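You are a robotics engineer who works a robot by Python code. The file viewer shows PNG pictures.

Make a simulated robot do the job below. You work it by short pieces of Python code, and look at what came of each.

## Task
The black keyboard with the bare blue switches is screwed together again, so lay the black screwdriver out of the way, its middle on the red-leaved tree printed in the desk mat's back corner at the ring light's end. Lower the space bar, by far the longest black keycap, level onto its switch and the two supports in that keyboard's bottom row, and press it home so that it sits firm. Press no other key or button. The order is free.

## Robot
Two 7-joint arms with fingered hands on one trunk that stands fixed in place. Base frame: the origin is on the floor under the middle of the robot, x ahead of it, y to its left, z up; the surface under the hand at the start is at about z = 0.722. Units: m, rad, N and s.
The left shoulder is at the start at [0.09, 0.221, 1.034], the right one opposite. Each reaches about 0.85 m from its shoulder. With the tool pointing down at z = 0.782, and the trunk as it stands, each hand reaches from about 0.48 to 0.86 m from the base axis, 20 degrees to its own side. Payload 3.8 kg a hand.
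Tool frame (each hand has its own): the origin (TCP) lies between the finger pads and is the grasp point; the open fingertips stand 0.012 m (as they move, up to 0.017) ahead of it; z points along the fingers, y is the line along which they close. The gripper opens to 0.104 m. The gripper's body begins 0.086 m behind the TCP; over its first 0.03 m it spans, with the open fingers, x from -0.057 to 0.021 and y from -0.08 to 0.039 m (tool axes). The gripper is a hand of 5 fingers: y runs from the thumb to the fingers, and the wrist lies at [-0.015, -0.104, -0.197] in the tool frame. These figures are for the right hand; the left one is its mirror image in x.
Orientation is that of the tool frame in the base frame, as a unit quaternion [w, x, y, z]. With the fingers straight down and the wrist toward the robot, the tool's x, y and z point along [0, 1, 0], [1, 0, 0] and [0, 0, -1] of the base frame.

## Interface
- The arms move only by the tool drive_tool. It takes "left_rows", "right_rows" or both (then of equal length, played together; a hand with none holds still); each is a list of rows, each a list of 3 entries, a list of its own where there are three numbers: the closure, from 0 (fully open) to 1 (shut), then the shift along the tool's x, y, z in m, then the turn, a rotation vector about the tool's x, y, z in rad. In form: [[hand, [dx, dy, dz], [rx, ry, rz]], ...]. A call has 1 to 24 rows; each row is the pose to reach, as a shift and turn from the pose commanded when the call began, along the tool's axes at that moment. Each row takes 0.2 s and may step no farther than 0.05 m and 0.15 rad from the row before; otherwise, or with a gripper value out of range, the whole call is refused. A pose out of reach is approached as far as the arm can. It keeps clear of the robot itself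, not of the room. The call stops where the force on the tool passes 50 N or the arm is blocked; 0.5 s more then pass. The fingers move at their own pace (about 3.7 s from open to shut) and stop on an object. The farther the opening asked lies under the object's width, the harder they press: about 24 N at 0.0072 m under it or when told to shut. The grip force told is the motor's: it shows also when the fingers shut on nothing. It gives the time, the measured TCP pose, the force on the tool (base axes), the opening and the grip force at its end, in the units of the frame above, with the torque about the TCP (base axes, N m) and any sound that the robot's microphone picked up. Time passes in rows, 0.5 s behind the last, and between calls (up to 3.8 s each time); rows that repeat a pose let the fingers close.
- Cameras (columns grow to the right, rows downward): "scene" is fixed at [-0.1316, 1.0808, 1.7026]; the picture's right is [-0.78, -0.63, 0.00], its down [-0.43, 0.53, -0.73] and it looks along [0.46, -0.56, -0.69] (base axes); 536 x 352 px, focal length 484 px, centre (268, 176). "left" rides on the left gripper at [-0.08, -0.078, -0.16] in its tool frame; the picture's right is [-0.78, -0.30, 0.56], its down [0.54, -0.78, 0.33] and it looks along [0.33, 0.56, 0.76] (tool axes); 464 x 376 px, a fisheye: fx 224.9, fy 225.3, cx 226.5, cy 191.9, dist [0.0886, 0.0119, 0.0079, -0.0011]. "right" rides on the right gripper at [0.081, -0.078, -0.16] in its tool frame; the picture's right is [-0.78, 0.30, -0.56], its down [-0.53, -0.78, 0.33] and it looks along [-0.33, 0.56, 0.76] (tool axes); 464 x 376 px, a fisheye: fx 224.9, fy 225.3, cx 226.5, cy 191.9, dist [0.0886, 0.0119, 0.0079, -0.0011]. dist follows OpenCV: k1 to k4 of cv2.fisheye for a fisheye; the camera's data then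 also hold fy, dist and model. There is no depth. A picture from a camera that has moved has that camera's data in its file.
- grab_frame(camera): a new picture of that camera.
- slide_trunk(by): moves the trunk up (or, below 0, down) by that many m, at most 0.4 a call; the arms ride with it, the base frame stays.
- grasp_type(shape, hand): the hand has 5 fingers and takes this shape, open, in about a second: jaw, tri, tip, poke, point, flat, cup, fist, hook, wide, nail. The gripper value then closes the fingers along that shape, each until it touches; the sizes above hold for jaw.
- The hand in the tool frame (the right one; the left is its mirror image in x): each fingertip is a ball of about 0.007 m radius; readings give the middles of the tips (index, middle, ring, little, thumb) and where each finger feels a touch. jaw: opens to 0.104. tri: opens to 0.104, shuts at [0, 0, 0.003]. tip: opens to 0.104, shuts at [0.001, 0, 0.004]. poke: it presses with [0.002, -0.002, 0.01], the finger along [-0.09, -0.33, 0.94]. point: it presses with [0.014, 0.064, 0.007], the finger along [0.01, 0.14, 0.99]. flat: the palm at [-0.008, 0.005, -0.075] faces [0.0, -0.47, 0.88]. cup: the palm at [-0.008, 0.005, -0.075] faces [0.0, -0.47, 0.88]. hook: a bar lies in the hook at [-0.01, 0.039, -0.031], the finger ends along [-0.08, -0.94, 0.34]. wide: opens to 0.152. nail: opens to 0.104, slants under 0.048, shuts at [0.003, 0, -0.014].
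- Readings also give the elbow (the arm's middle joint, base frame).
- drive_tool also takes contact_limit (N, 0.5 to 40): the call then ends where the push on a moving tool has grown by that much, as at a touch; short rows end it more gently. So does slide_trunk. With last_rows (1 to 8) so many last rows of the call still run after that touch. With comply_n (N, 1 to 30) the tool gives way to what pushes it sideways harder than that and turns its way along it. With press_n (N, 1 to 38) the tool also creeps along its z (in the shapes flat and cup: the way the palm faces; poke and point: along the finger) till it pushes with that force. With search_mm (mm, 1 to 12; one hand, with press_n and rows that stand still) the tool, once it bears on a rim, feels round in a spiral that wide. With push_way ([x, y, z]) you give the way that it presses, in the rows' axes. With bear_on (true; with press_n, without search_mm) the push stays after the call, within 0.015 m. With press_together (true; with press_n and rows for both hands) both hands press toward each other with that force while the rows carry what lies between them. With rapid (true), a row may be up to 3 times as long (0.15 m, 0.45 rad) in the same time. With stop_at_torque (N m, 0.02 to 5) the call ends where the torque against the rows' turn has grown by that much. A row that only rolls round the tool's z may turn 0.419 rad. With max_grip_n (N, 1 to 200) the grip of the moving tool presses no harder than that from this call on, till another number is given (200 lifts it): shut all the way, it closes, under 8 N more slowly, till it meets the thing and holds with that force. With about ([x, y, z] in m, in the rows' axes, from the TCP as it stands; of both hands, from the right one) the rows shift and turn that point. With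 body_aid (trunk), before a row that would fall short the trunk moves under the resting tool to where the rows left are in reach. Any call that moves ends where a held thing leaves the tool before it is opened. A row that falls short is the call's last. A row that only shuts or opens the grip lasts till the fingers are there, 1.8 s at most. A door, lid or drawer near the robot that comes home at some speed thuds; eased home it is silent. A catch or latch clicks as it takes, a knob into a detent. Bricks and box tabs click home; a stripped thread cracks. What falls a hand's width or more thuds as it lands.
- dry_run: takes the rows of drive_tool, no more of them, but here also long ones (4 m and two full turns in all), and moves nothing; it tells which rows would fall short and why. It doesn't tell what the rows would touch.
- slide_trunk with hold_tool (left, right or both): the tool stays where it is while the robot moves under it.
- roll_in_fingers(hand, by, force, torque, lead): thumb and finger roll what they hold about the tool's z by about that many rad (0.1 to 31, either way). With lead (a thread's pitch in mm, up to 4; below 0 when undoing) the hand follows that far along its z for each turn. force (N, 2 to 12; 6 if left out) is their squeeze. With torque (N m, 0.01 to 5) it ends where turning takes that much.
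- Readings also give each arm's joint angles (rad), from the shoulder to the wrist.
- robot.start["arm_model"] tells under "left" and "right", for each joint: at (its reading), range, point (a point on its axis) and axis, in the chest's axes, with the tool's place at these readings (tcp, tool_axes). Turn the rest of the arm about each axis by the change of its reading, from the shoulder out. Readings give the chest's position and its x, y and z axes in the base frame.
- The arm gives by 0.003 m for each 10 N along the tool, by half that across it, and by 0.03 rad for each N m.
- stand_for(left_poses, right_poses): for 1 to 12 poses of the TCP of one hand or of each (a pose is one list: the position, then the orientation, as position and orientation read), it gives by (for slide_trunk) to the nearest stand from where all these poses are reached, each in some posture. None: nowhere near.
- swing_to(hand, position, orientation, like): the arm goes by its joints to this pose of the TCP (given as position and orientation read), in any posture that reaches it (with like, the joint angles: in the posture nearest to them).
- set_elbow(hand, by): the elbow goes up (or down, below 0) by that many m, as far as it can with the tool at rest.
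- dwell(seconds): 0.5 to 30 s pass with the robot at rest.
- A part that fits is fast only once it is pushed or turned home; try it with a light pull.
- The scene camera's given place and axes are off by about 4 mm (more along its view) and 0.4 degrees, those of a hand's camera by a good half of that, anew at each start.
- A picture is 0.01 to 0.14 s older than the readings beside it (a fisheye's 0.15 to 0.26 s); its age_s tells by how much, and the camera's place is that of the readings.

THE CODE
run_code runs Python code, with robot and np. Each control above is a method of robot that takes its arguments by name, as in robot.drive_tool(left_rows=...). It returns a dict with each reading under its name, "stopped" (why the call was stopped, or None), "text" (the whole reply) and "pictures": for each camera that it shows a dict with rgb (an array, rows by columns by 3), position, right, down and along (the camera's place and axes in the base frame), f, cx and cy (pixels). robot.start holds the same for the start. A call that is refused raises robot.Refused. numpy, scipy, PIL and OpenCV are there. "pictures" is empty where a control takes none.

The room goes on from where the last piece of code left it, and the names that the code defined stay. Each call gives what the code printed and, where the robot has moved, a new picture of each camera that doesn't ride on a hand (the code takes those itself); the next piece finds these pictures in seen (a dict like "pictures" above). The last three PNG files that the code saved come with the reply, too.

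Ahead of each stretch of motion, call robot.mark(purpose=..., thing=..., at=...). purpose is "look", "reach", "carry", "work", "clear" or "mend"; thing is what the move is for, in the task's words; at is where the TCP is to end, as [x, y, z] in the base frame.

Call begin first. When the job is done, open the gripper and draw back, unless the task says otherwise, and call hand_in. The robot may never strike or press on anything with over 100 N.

Request:
begin()

```text
The code runs in /workdir/runs/start0.
time: 0.0
left_position: [0.3874, 0.4258, 1.0088]
left_orientation: [0.0, 0.707, 0.707, 0.0]
left_contact_force: [0.5, -0.3, -0.6]
left_torque: [0.01, 0.03, 0.01]
left_gripper_width: 0.1035
left_grip_force: 0.1
left_shape: jaw
left_fingertips: [[-0.0057, 0.0584, 0.0034], [0.0114, 0.059, 0.0045], [0.0276, 0.0596, 0.0001], [0.0426, 0.0574, -0.0195], [0.0004, -0.0599, 0.002]]
left_joint angles: [0.424, 1.093, 0.819, 2.182, 1.354, -2.009, 0.264]
left_elbow: [0.1252, 0.4894, 0.9217]
right_position: [0.601, 0.0192, 1.0273]
right_orientation: [0.0, 0.707, 0.707, 0.0]
right_contact_force: [0.0, -0.3, 0.1]
right_torque: [0.0, 0.0, 0.0]
right_gripper_width: 0.1039
right_grip_force: 0.0
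right_shape: jaw
right_fingertips: [[0.0054, 0.0577, 0.0022], [-0.0114, 0.0586, 0.0041], [-0.0282, 0.0587, -0.0003], [-0.0425, 0.0564, -0.0185], [0.0011, -0.0597, 0.002]]
right_joint angles: [2.142, 0.298, -1.377, 1.461, -1.92, 1.613, -2.023]
right_elbow: [0.3638, -0.2788, 1.1218]
trunk travel left (down, up): [-0.126, 0.33]
chest position: [0.0526, 0.0005, 1.0457]
chest axes: [[0.9599, 0.0003, -0.2805], [-0.0004, 1.0, -0.0001], [0.2805, 0.0002, 0.9599]]
at 0 s; pictures: scene
```

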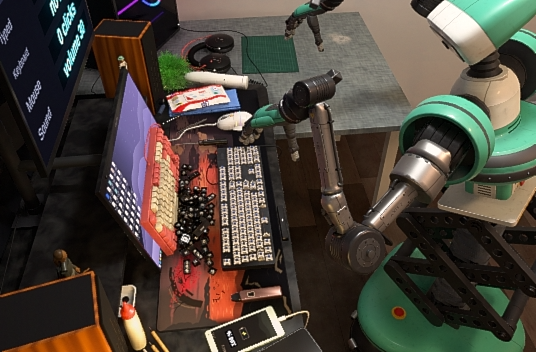

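```python
from PIL import Image
import cv2
def save(p, name, s=2, crop=None):
    im = Image.fromarray(np.asarray(p['rgb']).astype(np.uint8))
    if crop: im = im.crop(crop)
    im = im.resize((int(im.width*s), int(im.height*s)), Image.LANCZOS)
    im.save(name)
P={}
for c in ['scene','left','right']:
    r = robot.grab_frame(camera=c)
    P[c]=r['pictures'][c]
    print({k:v for k,v in P[c].items() if k!='rgb'})
    save(P[c], c+'.png', 3 if c=='scene' else 2.5)
print(robot.start.keys())
print(robot.start['arm_model'])
```

```text
{'position': array([-0.1316,  1.0808,  1.7026]), 'right': array([-0.7759, -0.6309,  0.    ]), 'down': array([-0.4324,  0.5318, -0.7282]), 'along': array([ 0.4594, -0.565 , -0.6854]), 'f': 483.6, 'cx': 268.0, 'cy': 176.0, 'age_s': 0.037}
{'position': array([0.3098, 0.3456, 1.1708]), 'right': array([-0.2952, -0.7761, -0.5574]), 'down': array([-0.7769,  0.5346, -0.3328]), 'along': array([ 0.5562,  0.3348, -0.7606]), 'f': 224.9, 'cx': 226.5, 'cy': 191.9, 'fy': 225.3, 'dist': array([ 0.0886,  0.0119,  0.0079, -0.0011]), 'model': 'fisheye', 'age_s': 0.178}
{'position': array([0.5217, 0.1002, 1.1872]), 'right': array([ 0.2982, -0.7747,  0.5575]), 'down': array([-0.7753, -0.5373, -0.332 ]), 'along': array([ 0.5567, -0.3332, -0.7609]), 'f': 224.9, 'cx': 226.5, 'cy': 191.9, 'fy': 225.3, 'dist': array([ 0.0886,  0.0119,  0.0079, -0.0011]), 'model': 'fisheye', 'age_s': 0.183}
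dict_keys(['stopped', 'text', 'time', 'left_position', 'left_orientation', 'left_contact_force', 'left_torque', 'left_gripper_width', 'left_grip_force', 'left_shape', 'left_fingertips', 'left_joint angles', 'left_elbow', 'right_position', 'right_orientation', 'right_contact_force', 'right_torque', 'right_gripper_width', 'right_grip_force', 'right_shape', 'right_fingertips', 'right_joint angles', 'right_elbow', 'trunk travel left (down, up)', 'chest position', 'chest axes', 'pictures', 'arm_model'])
{'left': {'at': [0.42324, 1.09327, 0.81856, 2.18219, 1.3549, -2.00835, 0.26267], 'range': [[-1.15192, 2.96706], [-0.40143, 2.56563], [-2.56563, 2.56563], [0.03491, 2.51327], [-2.86234, 2.86234], [-2.00713, 2.00713], [-3.00197, 3.00197]], 'point': [[0.0396, 0.152, 0.0002], [0.0396, 0.221, 0.0002], [0.0562, 0.2988, -0.0365], [0.1053, 0.4903, -0.0963], [0.1352, 0.4928, 0.0085], [0.1761, 0.4404, 0.2214], [0.2202, 0.4404, 0.1885]], 'axis': [[0.0, -1.0, -0.0001], [0.9116, 0.0, 0.411], [-0.1888, -0.8882, 0.4188], [0.9151, -0.3139, -0.2531], [-0.1834, 0.2351, -0.9545], [-0.1547, -0.9658, -0.2081], [-0.8017, -0.0004, 0.5978]], 'slides': [False, False, False, False, False, False, False], 'tcp': [0.3316, 0.4255, 0.0614], 'tool_axes': [[-0.0005, 1.0, 0.0], [0.9599, 0.0005, 0.2805], [0.2805, 0.0001, -0.9599]]}, 'right': {'at': [2.14187, 0.29915, -1.37619, 1.46014, -1.91986, 1.61268, -2.02214], 'range': [[-1.15192, 2.96706], [-0.40143, 2.56563], [-2.56563, 2.56563], [0.03491, 2.51327], [-2.86234, 2.86234], [-2.00713, 2.00713], [-3.00197, 3.00197]], 'point': [[0.0396, -0.1522, 0.0002], [0.0396, -0.2212, 0.0002], [0.11, -0.247, 0.0454], [0.2784, -0.2795, 0.1605], [0.3254, -0.1969, 0.2139], [0.3759, 0.0037, 0.2974], [0.42, 0.0037, 0.2645]], 'axis': [[0.0, -1.0, -0.0001], [0.5408, 0.0001, -0.8411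], [0.8038, -0.2947, 0.5168], [-0.5786, -0.1849, 0.7944], [0.2264, 0.8993, 0.3742], [-0.5384, 0.4357, -0.7213], [0.8015, 0.0004, -0.598]], 'slides': [False, False, False, False, False, False, False], 'tcp': [0.5314, 0.0187, 0.1373], 'tool_axes': [[-0.0007, 1.0, -0.0003], [0.9599, 0.0007, 0.2802], [0.2802, -0.0001, -0.9599]]}}
at 0 s; pictures: scene.png, left.png, right.png
```

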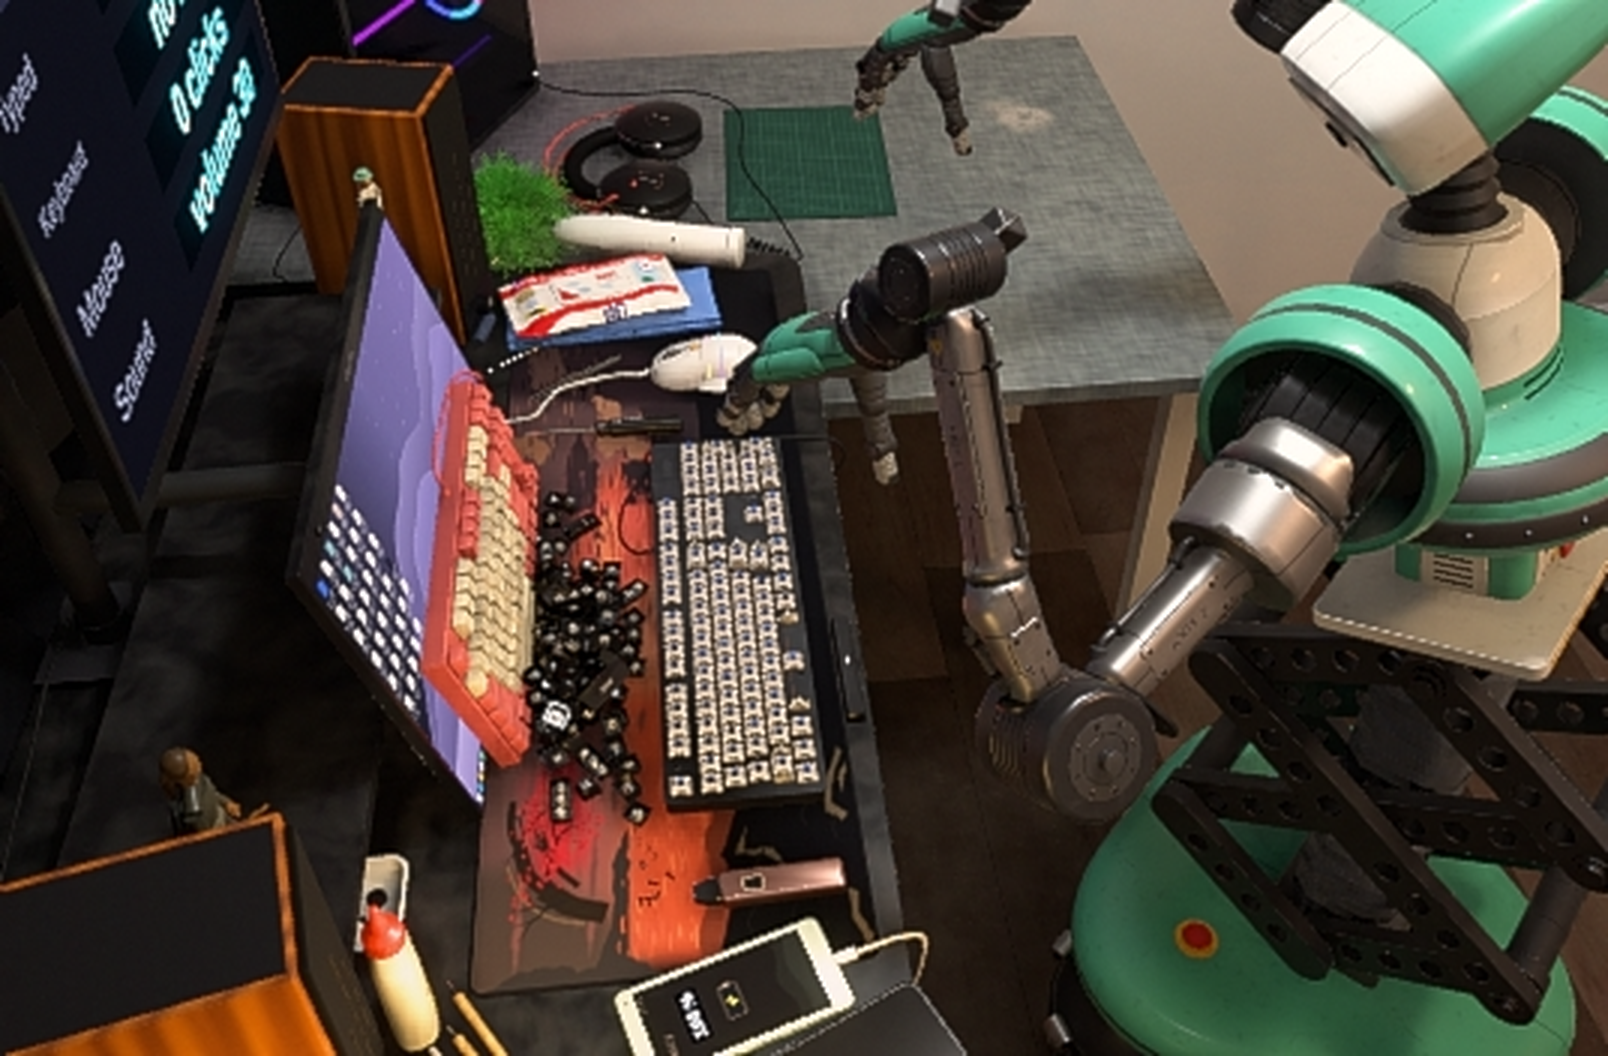

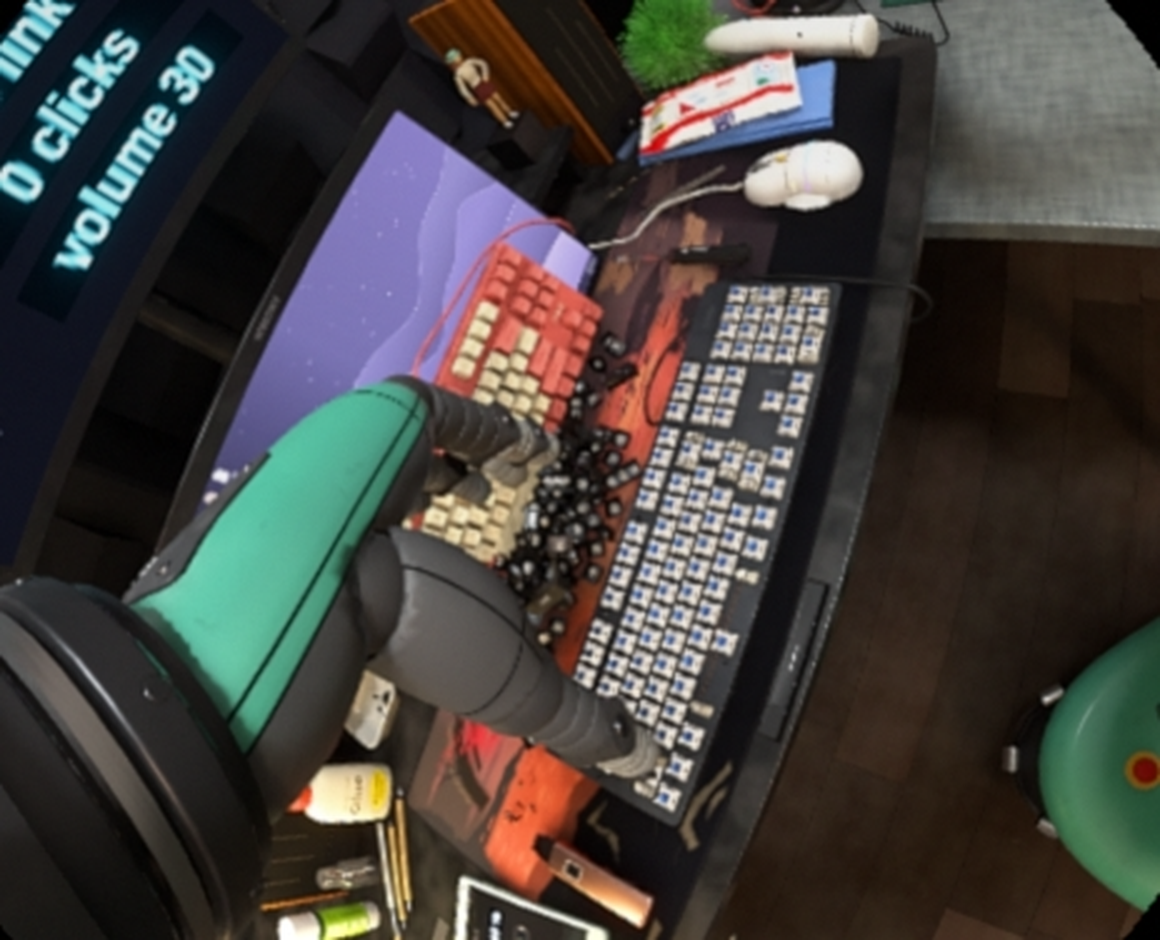

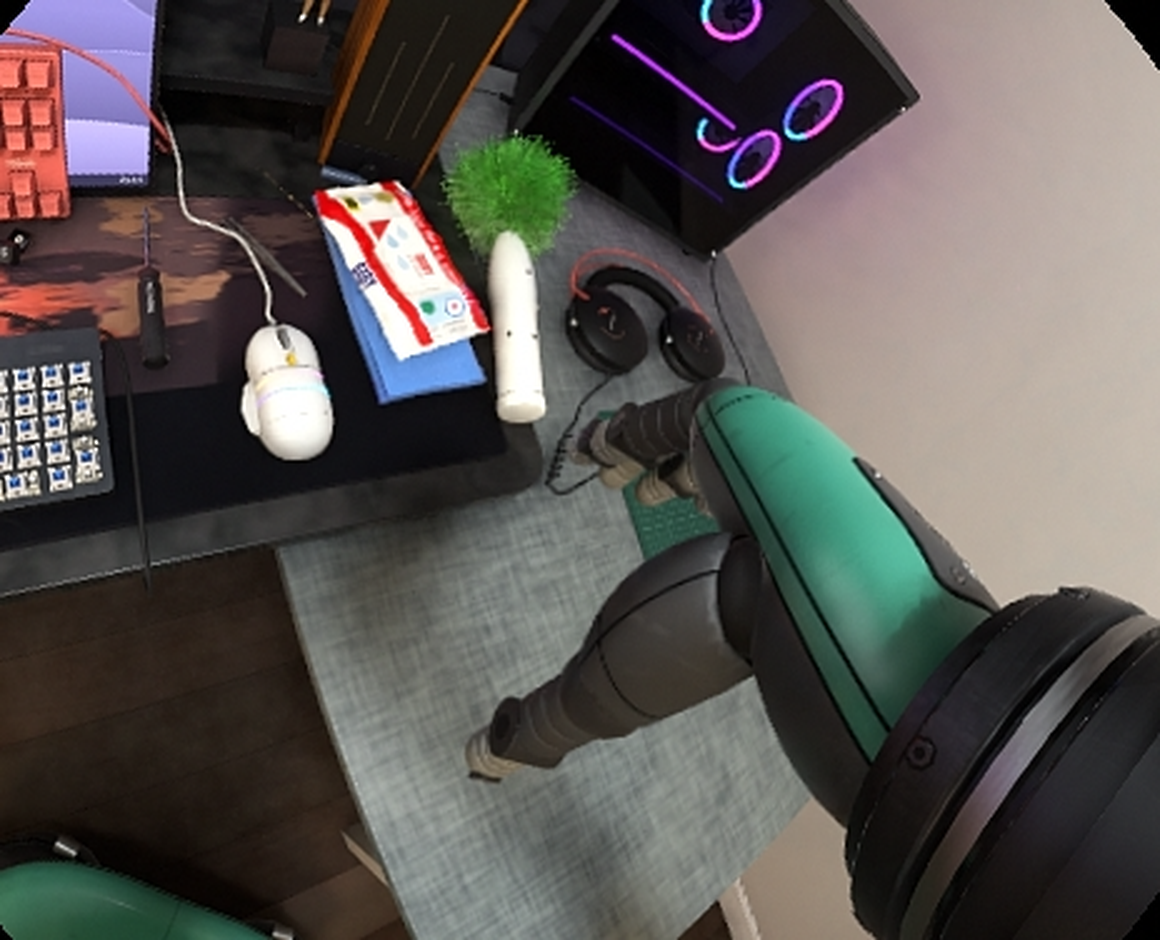

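```python
from scipy.spatial.transform import Rotation as Rot
from PIL import ImageDraw
def camR(p): return np.array([p['right'],p['down'],p['along']],float)
def proj(p, X):
    X=np.atleast_2d(X).astype(float)
    c=(X-np.array(p['position']))@camR(p).T
    if p.get('model')=='fisheye':
        r=np.hypot(c[:,0],c[:,1]); th=np.arctan2(r,c[:,2]); k=p['dist']
        td=th*(1+k[0]*th**2+k[1]*th**4+k[2]*th**6+k[3]*th**8)
        s=td/np.maximum(r,1e-9)
        return np.stack([p['f']*c[:,0]*s+p['cx'],p['fy']*c[:,1]*s+p['cy']],1)
    return np.stack([p['f']*c[:,0]/c[:,2]+p['cx'],p['f']*c[:,1]/c[:,2]+p['cy']],1)
def ray(p,u,v):
    if p.get('model')=='fisheye':
        x=(u-p['cx'])/p['f']; y=(v-p['cy'])/p['fy']; td=np.hypot(x,y); k=p['dist']; th=td
        for _ in range(30):
            f=th*(1+k[0]*th**2+k[1]*th**4+k[2]*th**6+k[3]*th**8)-td
            df=1+3*k[0]*th**2+5*k[1]*th**4+7*k[2]*th**6+9*k[3]*th**8
            th-=f/df
        d=np.array([np.sin(th)*x/max(td,1e-9),np.sin(th)*y/max(td,1e-9),np.cos(th)])
    else:
        d=np.array([(u-p['cx'])/p['f'],(v-p['cy'])/p['f'],1.]); d/=np.linalg.norm(d)
    return camR(p).T@d
def onz(p,u,v,z):
    d=ray(p,u,v); o=np.array(p['position']); return o+d*(z-o[2])/d[2]
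def tri(obs):
    A=np.zeros((3,3)); b=np.zeros(3)
    for p,u,v in obs:
        d=ray(p,u,v); d/=np.linalg.norm(d); M=np.eye(3)-np.outer(d,d); A+=M; b+=M@np.array(p['position'])
    X=np.linalg.solve(A,b)
    return X,[np.round(proj(p,X)[0]-[u,v],2) for p,u,v in obs]
def ortho(p,z,c,half,res=0.0005,ang=0,grid=0.05,name=None,gamma=1.0,halfy=None):
    # picture up = direction ang (0 => +x), left = +y
    hy=halfy or half
    e1=np.array([np.cos(ang),np.sin(ang)]); e2=np.array([-np.sin(ang),np.cos(ang)])
    H=int(2*half/res); W=int(2*hy/res)
    jj,ii=np.meshgrid(np.arange(W),np.arange(H))
    a=half-ii*res; b=hy-jj*res
    X=np.stack([c[0]+a*e1[0]+b*e2[0],c[1]+a*e1[1]+b*e2[1],np.full(a.shape,z)],-1).reshape(-1,3)
    uv=proj(p,X).astype(np.float32)
    im=cv2.remap(np.asarray(p['rgb']).astype(np.uint8),uv[:,0].reshape(H,W),uv[:,1].reshape(H,W),cv2.INTER_CUBIC)
    if gamma!=1: im=(255*(im/255.)**gamma).astype(np.uint8)
    I=Image.fromarray(im)
    if grid:
        d=ImageDraw.Draw(I)
        R=max(half,hy)*1.5
        for x in np.arange(np.floor((c[0]-R)/grid),np.ceil((c[0]+R)/grid))*grid:
            for y in np.arange(np.floor((c[1]-R)/grid),np.ceil((c[1]+R)/grid))*grid:
                q=np.array([x-c[0],y-c[1]]); i=(half-q@e1)/res; j=(hy-q@e2)/res
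                if 0<=i<H and 0<=j<W:
                    d.line([j-4,i,j+4,i],fill=(0,255,0)); d.line([j,i-4,j,i+4],fill=(0,255,0))
                    d.text((j+3,i+2),f"{x:.2f},{y:.2f}",fill=(255,255,0))
    if name: I.save(name)
    return I
for c in P: ortho(P[c],0.725,(0.55,0.3),0.4,0.0007,name='o_'+c+'.png',grid=0.1,gamma=0.7,halfy=0.45)
```

```text
at 0 s; pictures: o_scene.png, o_left.png, o_right.png
```

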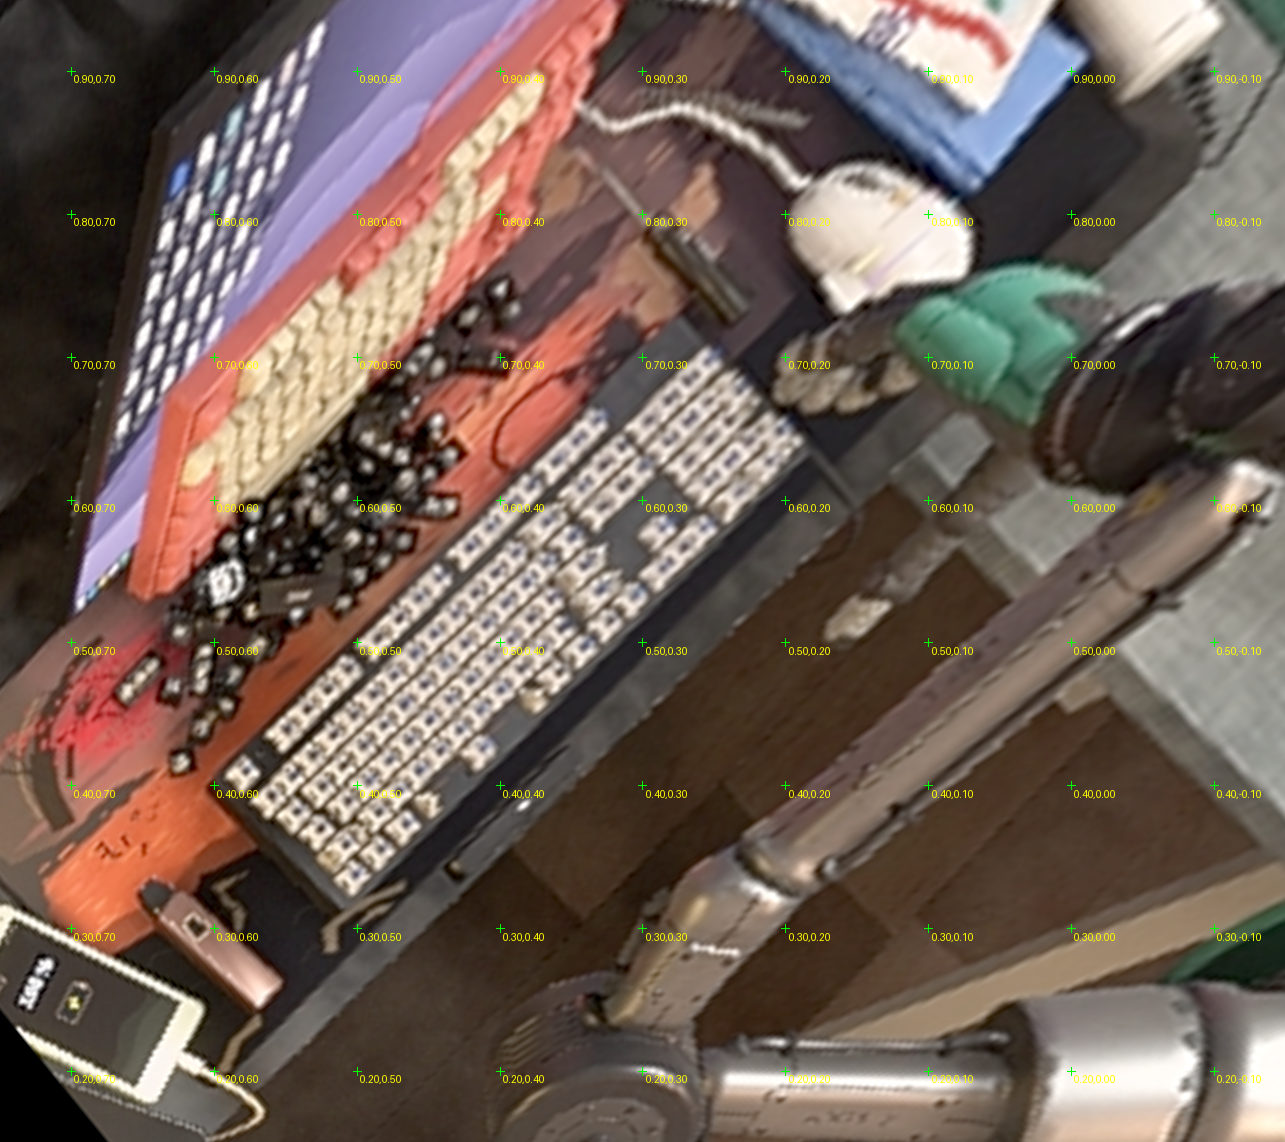

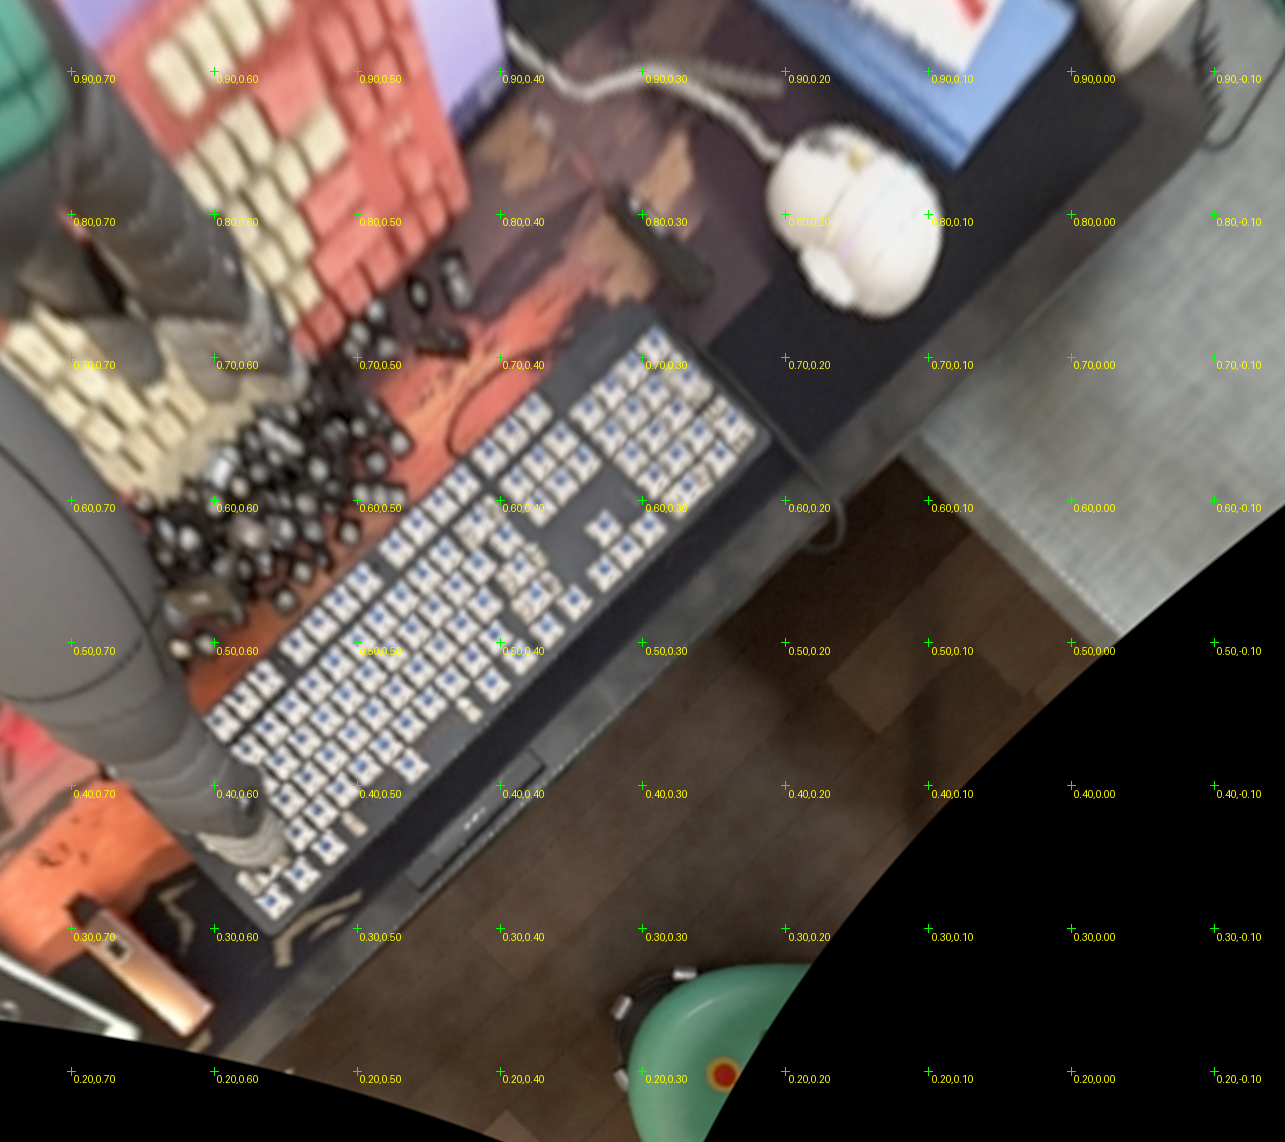

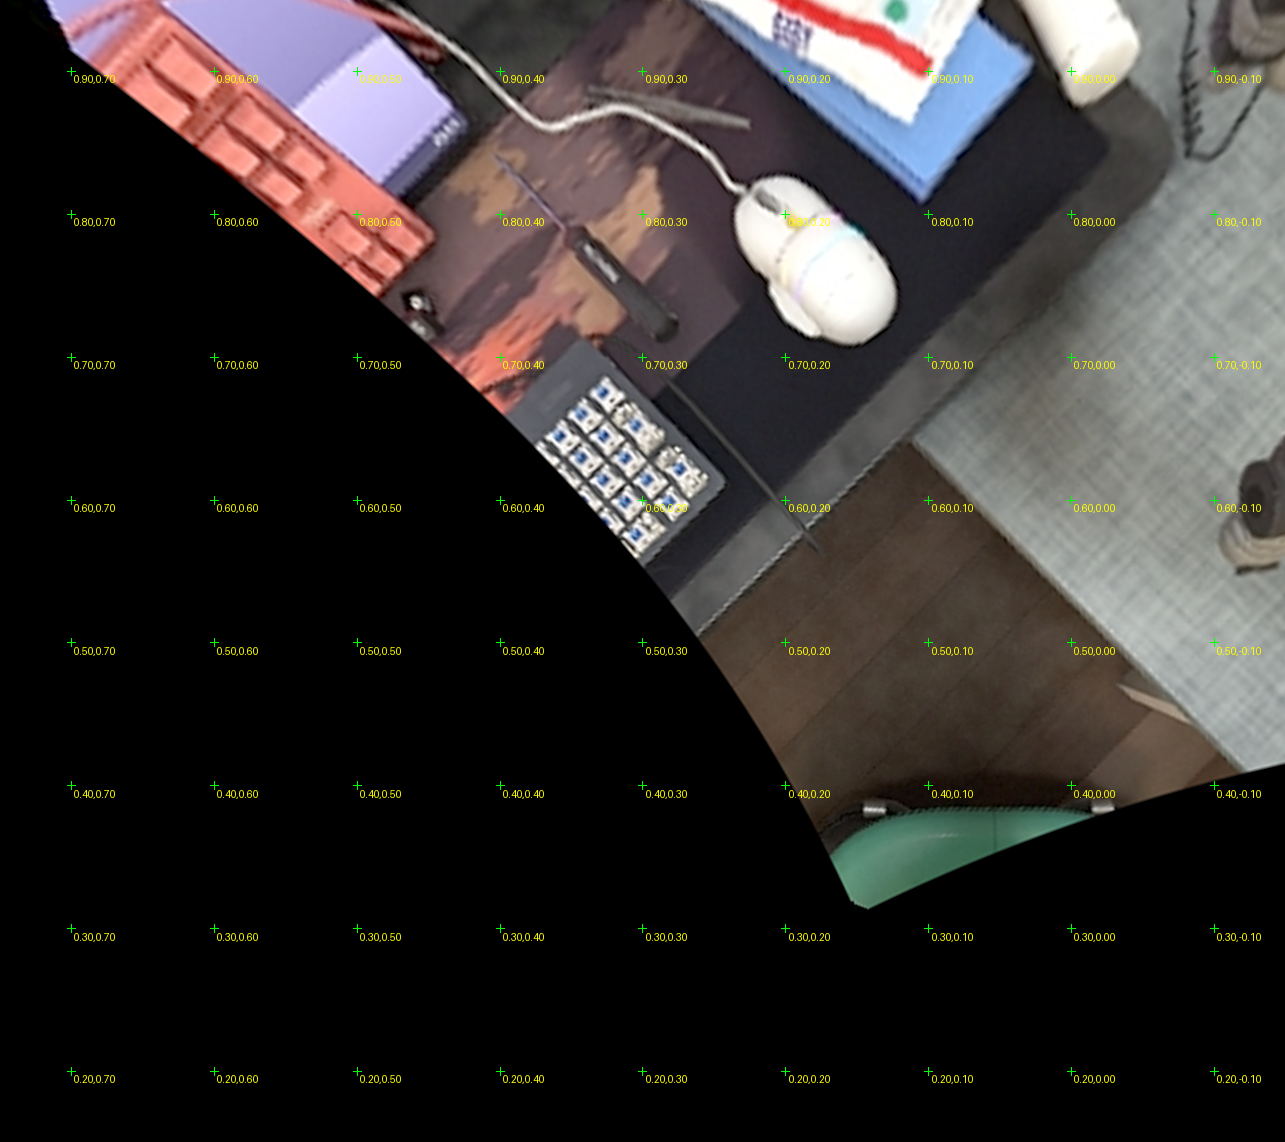

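```python
def o2w(j,i,z=0.725,c=(0.55,0.3),half=0.4,hy=0.45,res=0.0007): return np.array([c[0]+half-i*res,c[1]+hy-j*res,z])
def tri_o(d):
    return tri([(P[c],*proj(P[c],o2w(*ji))[0]) for c,ji in d.items()])
print('mat corner',tri_o({'scene':(1143,148),'left':(1142,115),'right':(1109,148)}))
print('tweezers',tri_o({'scene':(810,122),'left':(783,90),'right':(750,125)}))
print('numpad tr',tri_o({'scene':(710,355),'left':(655,340),'right':(605,392)}))
print('space sw',tri_o({'scene':(482,749),'left':(409,764)}))
print('lctrl',tri_o({'scene':(354,873),'left':(272,902)}))
print('mat print',tri_o({'scene':(330,948),'left':(283,963)}))
print('mat print2',tri_o({'scene':(405,886),'left':(358,896)}))
print('bar logo',tri_o({'scene':(523,804),'left':(474,818)}))
print('driver end',tri_o({'scene':(738,308),'left':(700,287),'right':(665,327)}))
for c in P: ortho(P[c],0.755,(0.52,0.45),0.2,0.0005,ang=np.radians(43),name='o_'+c+'.png',grid=0.05,gamma=0.7,halfy=0.42)
```

```text
mat corner (array([ 0.82079146, -0.01661633,  0.7585931 ]), [array([-0.75, -1.45]), array([0.76, 1.31]), array([-0.47,  0.52])])
tweezers (array([0.83252055, 0.21474634, 0.76305831]), [array([-0.79, -1.23]), array([0.75, 0.9 ]), array([-0.5 ,  0.51])])
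numpad tr (array([0.65701538, 0.29886511, 0.78149476]), [array([-0.46, -0.83]), array([0.68, 1.17]), array([ 0.08, -0.1 ])])
space sw (array([0.39960269, 0.44858097, 0.77709391]), [array([-1.18, -0.58]), array([1.38, 1.31])])
lctrl (array([0.31575367, 0.533617  , 0.77719914]), [array([-0.78, -0.29]), array([0.79, 0.8 ])])
mat print (array([0.27598509, 0.53696251, 0.75475541]), [array([-0.99, -0.28]), array([0.97, 0.94])])
mat print2 (array([0.31864906, 0.48706079, 0.75600863]), [array([-1.38, -0.44]), array([1.49, 1.35])])
bar logo (array([0.36959878, 0.41114742, 0.76245198]), [array([-0.82, -0.29]), array([1.02, 0.84])])
driver end (array([0.70238519, 0.26797855, 0.76722671]), [array([-0.84, -1.02]), array([1.1, 1.1]), array([-0.3 ,  0.09])])
at 0 s; pictures: o_scene.png, o_left.png, o_right.png
```

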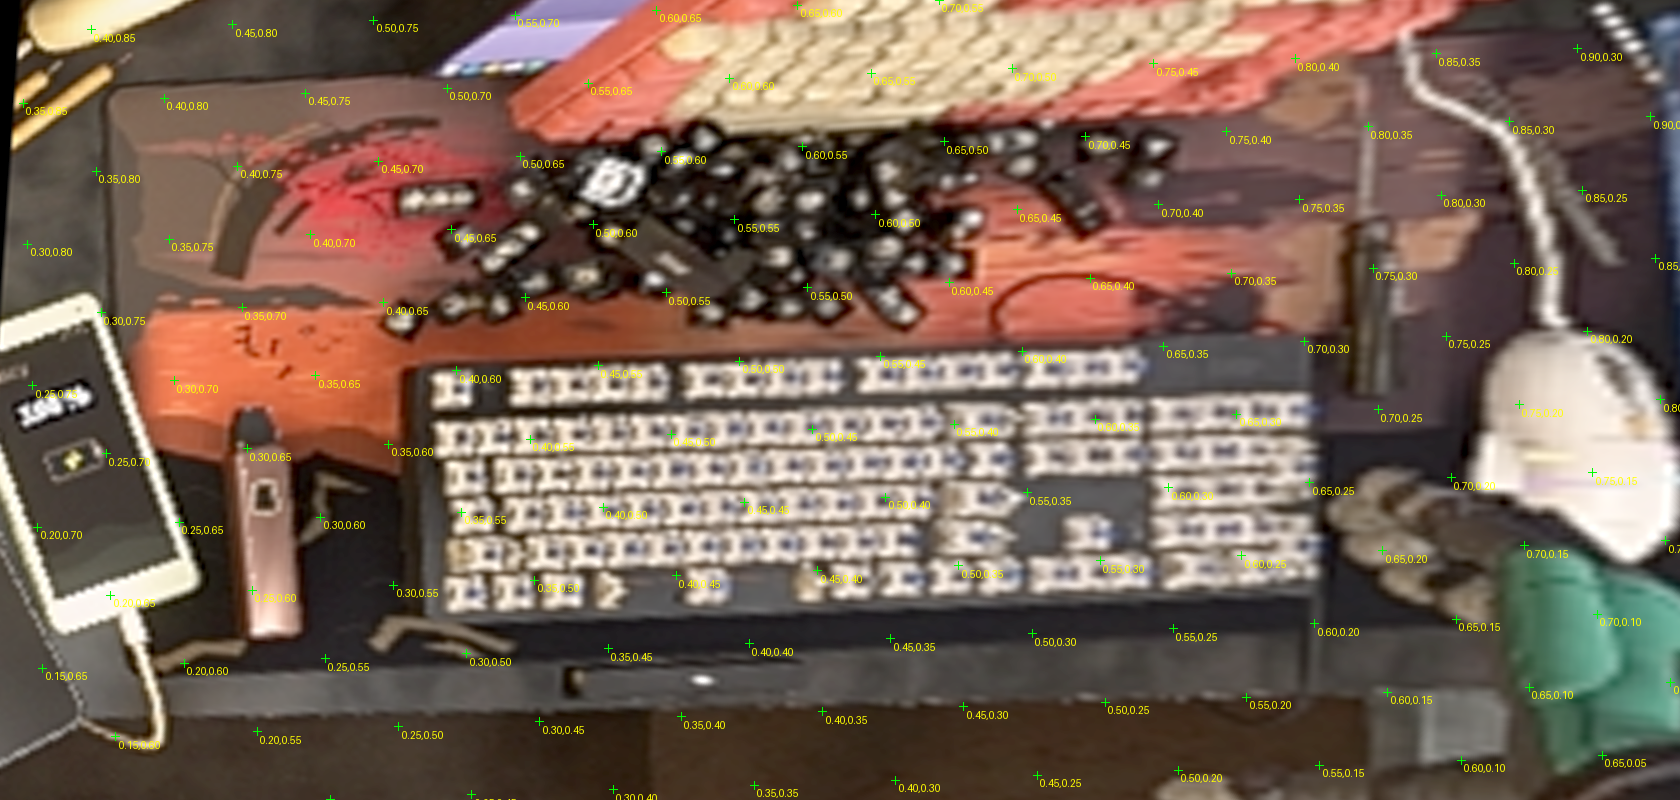

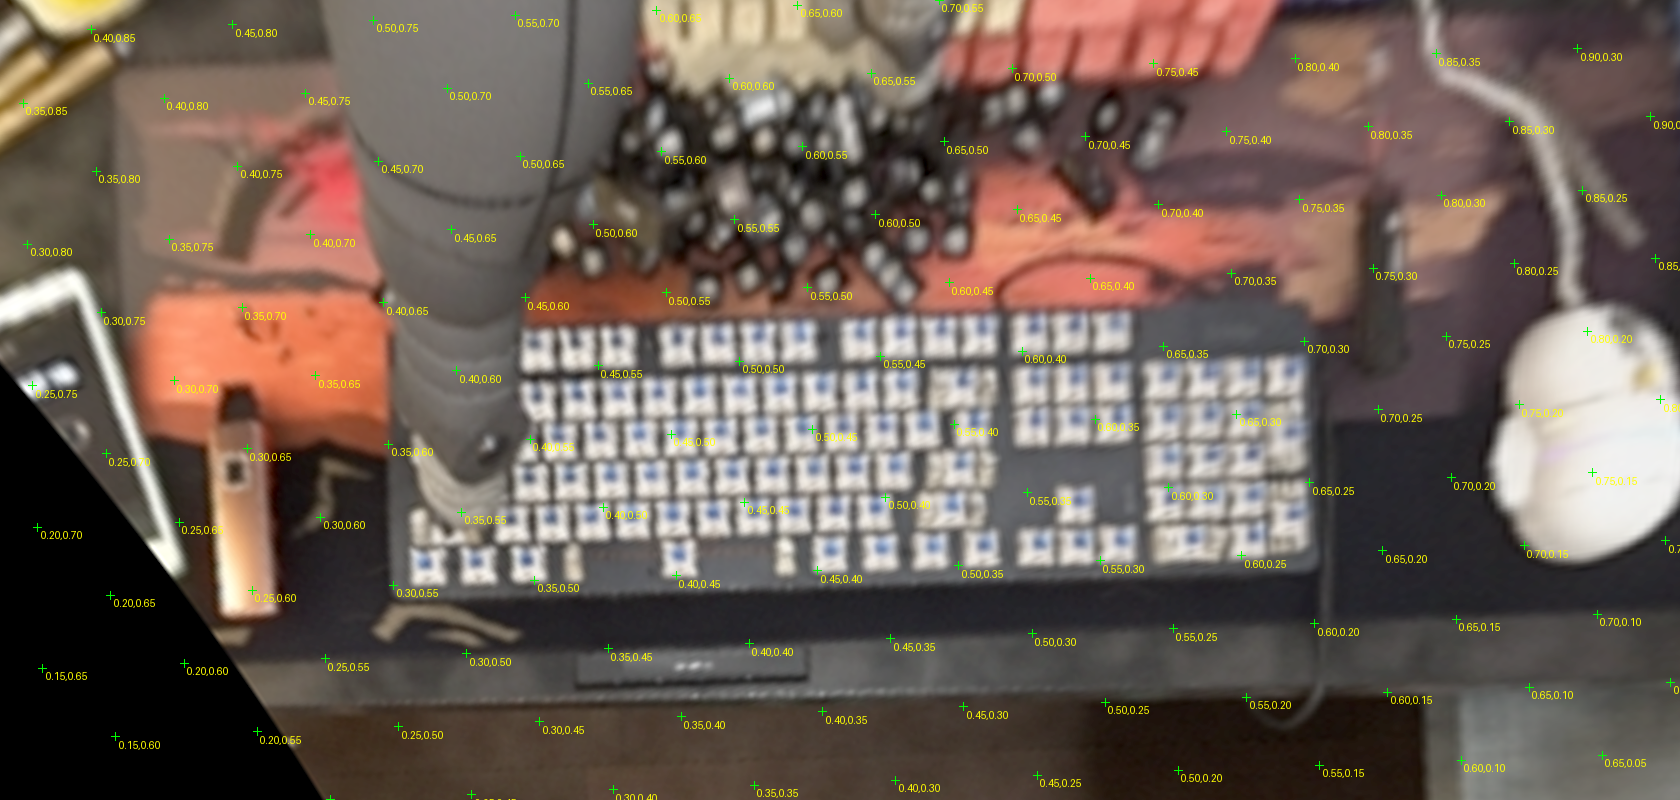

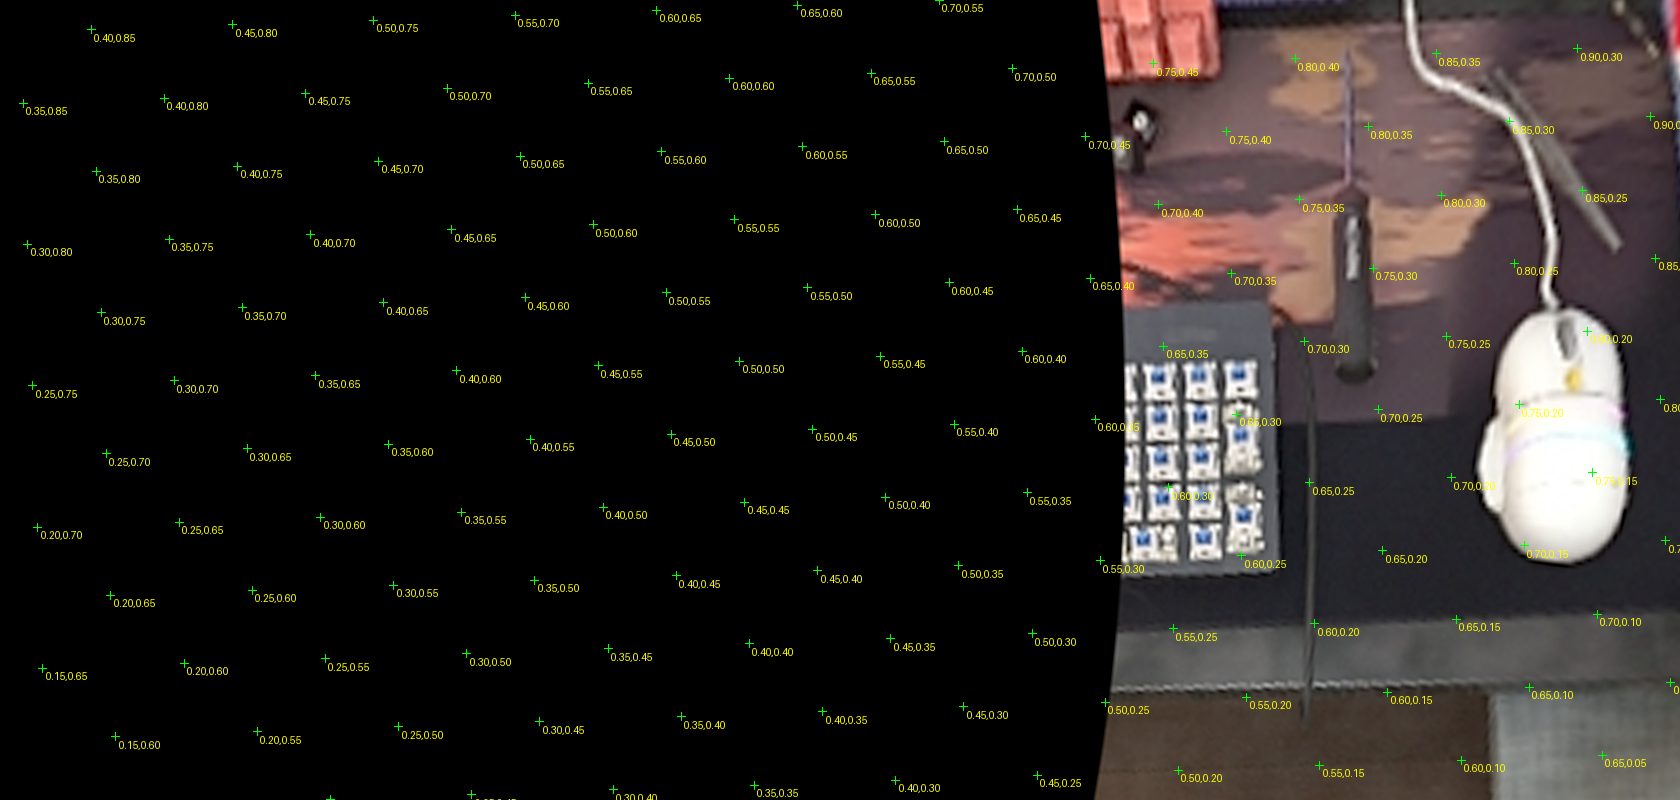

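```python
def saveg(p,name,s,crop=None,g=0.6):
    im=(255*(np.asarray(p['rgb'])/255.)**g).astype(np.uint8)
    I=Image.fromarray(im)
    if crop: I=I.crop(crop)
    I.resize((int(I.width*s),int(I.height*s)),Image.BICUBIC).save(name)
saveg(P['scene'],'a.png',7,(110,200,330,352))
saveg(P['left'],'b.png',9,(250,200,360,330))
saveg(P['right'],'c.png',9,(0,60,140,200))
def Rdown(yaw):
    y=np.array([np.cos(yaw),np.sin(yaw),0]); z=np.array([0,0,-1.]); return np.stack([np.cross(y,z),y,z],1)
def q_of(R):
    q=Rot.from_matrix(R).as_quat(); return [float(q[3]),float(q[0]),float(q[1]),float(q[2])]
def R_of(q): return Rot.from_quat([q[1],q[2],q[3],q[0]]).as_matrix()
D=np.radians
for nm,pos,yaw in [('bar',[0.37,0.412,0.76],45),('sw',[0.40,0.449,0.785],45),('drv',[0.735,0.30,0.765],-47),('tree',[0.40,0.68,0.765],-47),('tree',[0.40,0.68,0.765],-20),('tree',[0.40,0.68,0.765],133),('drv',[0.735,0.30,0.765],133)]:
    for h in ['left','right']:
        try:
            r=robot.stand_for(**{h+'_poses':[pos+q_of(Rdown(D(yaw)))]})
            print(nm,yaw,h,r['text'][:200])
        except Exception as e: print(nm,h,e)
```

```text
bar 45 left by: 0.1
bar 45 right by: None
sw 45 left by: 0.0
sw 45 right by: None
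drv -47 left by: -0.1
drv -47 right by: None
tree -47 left by: -0.1
tree -47 right by: None
tree -20 left by: -0.1
tree -20 right by: None
tree 133 left by: -0.1
tree 133 right by: None
drv 133 left by: None
drv 133 right by: None
at 0 s; pictures: scene, a.png, b.png, c.png
```

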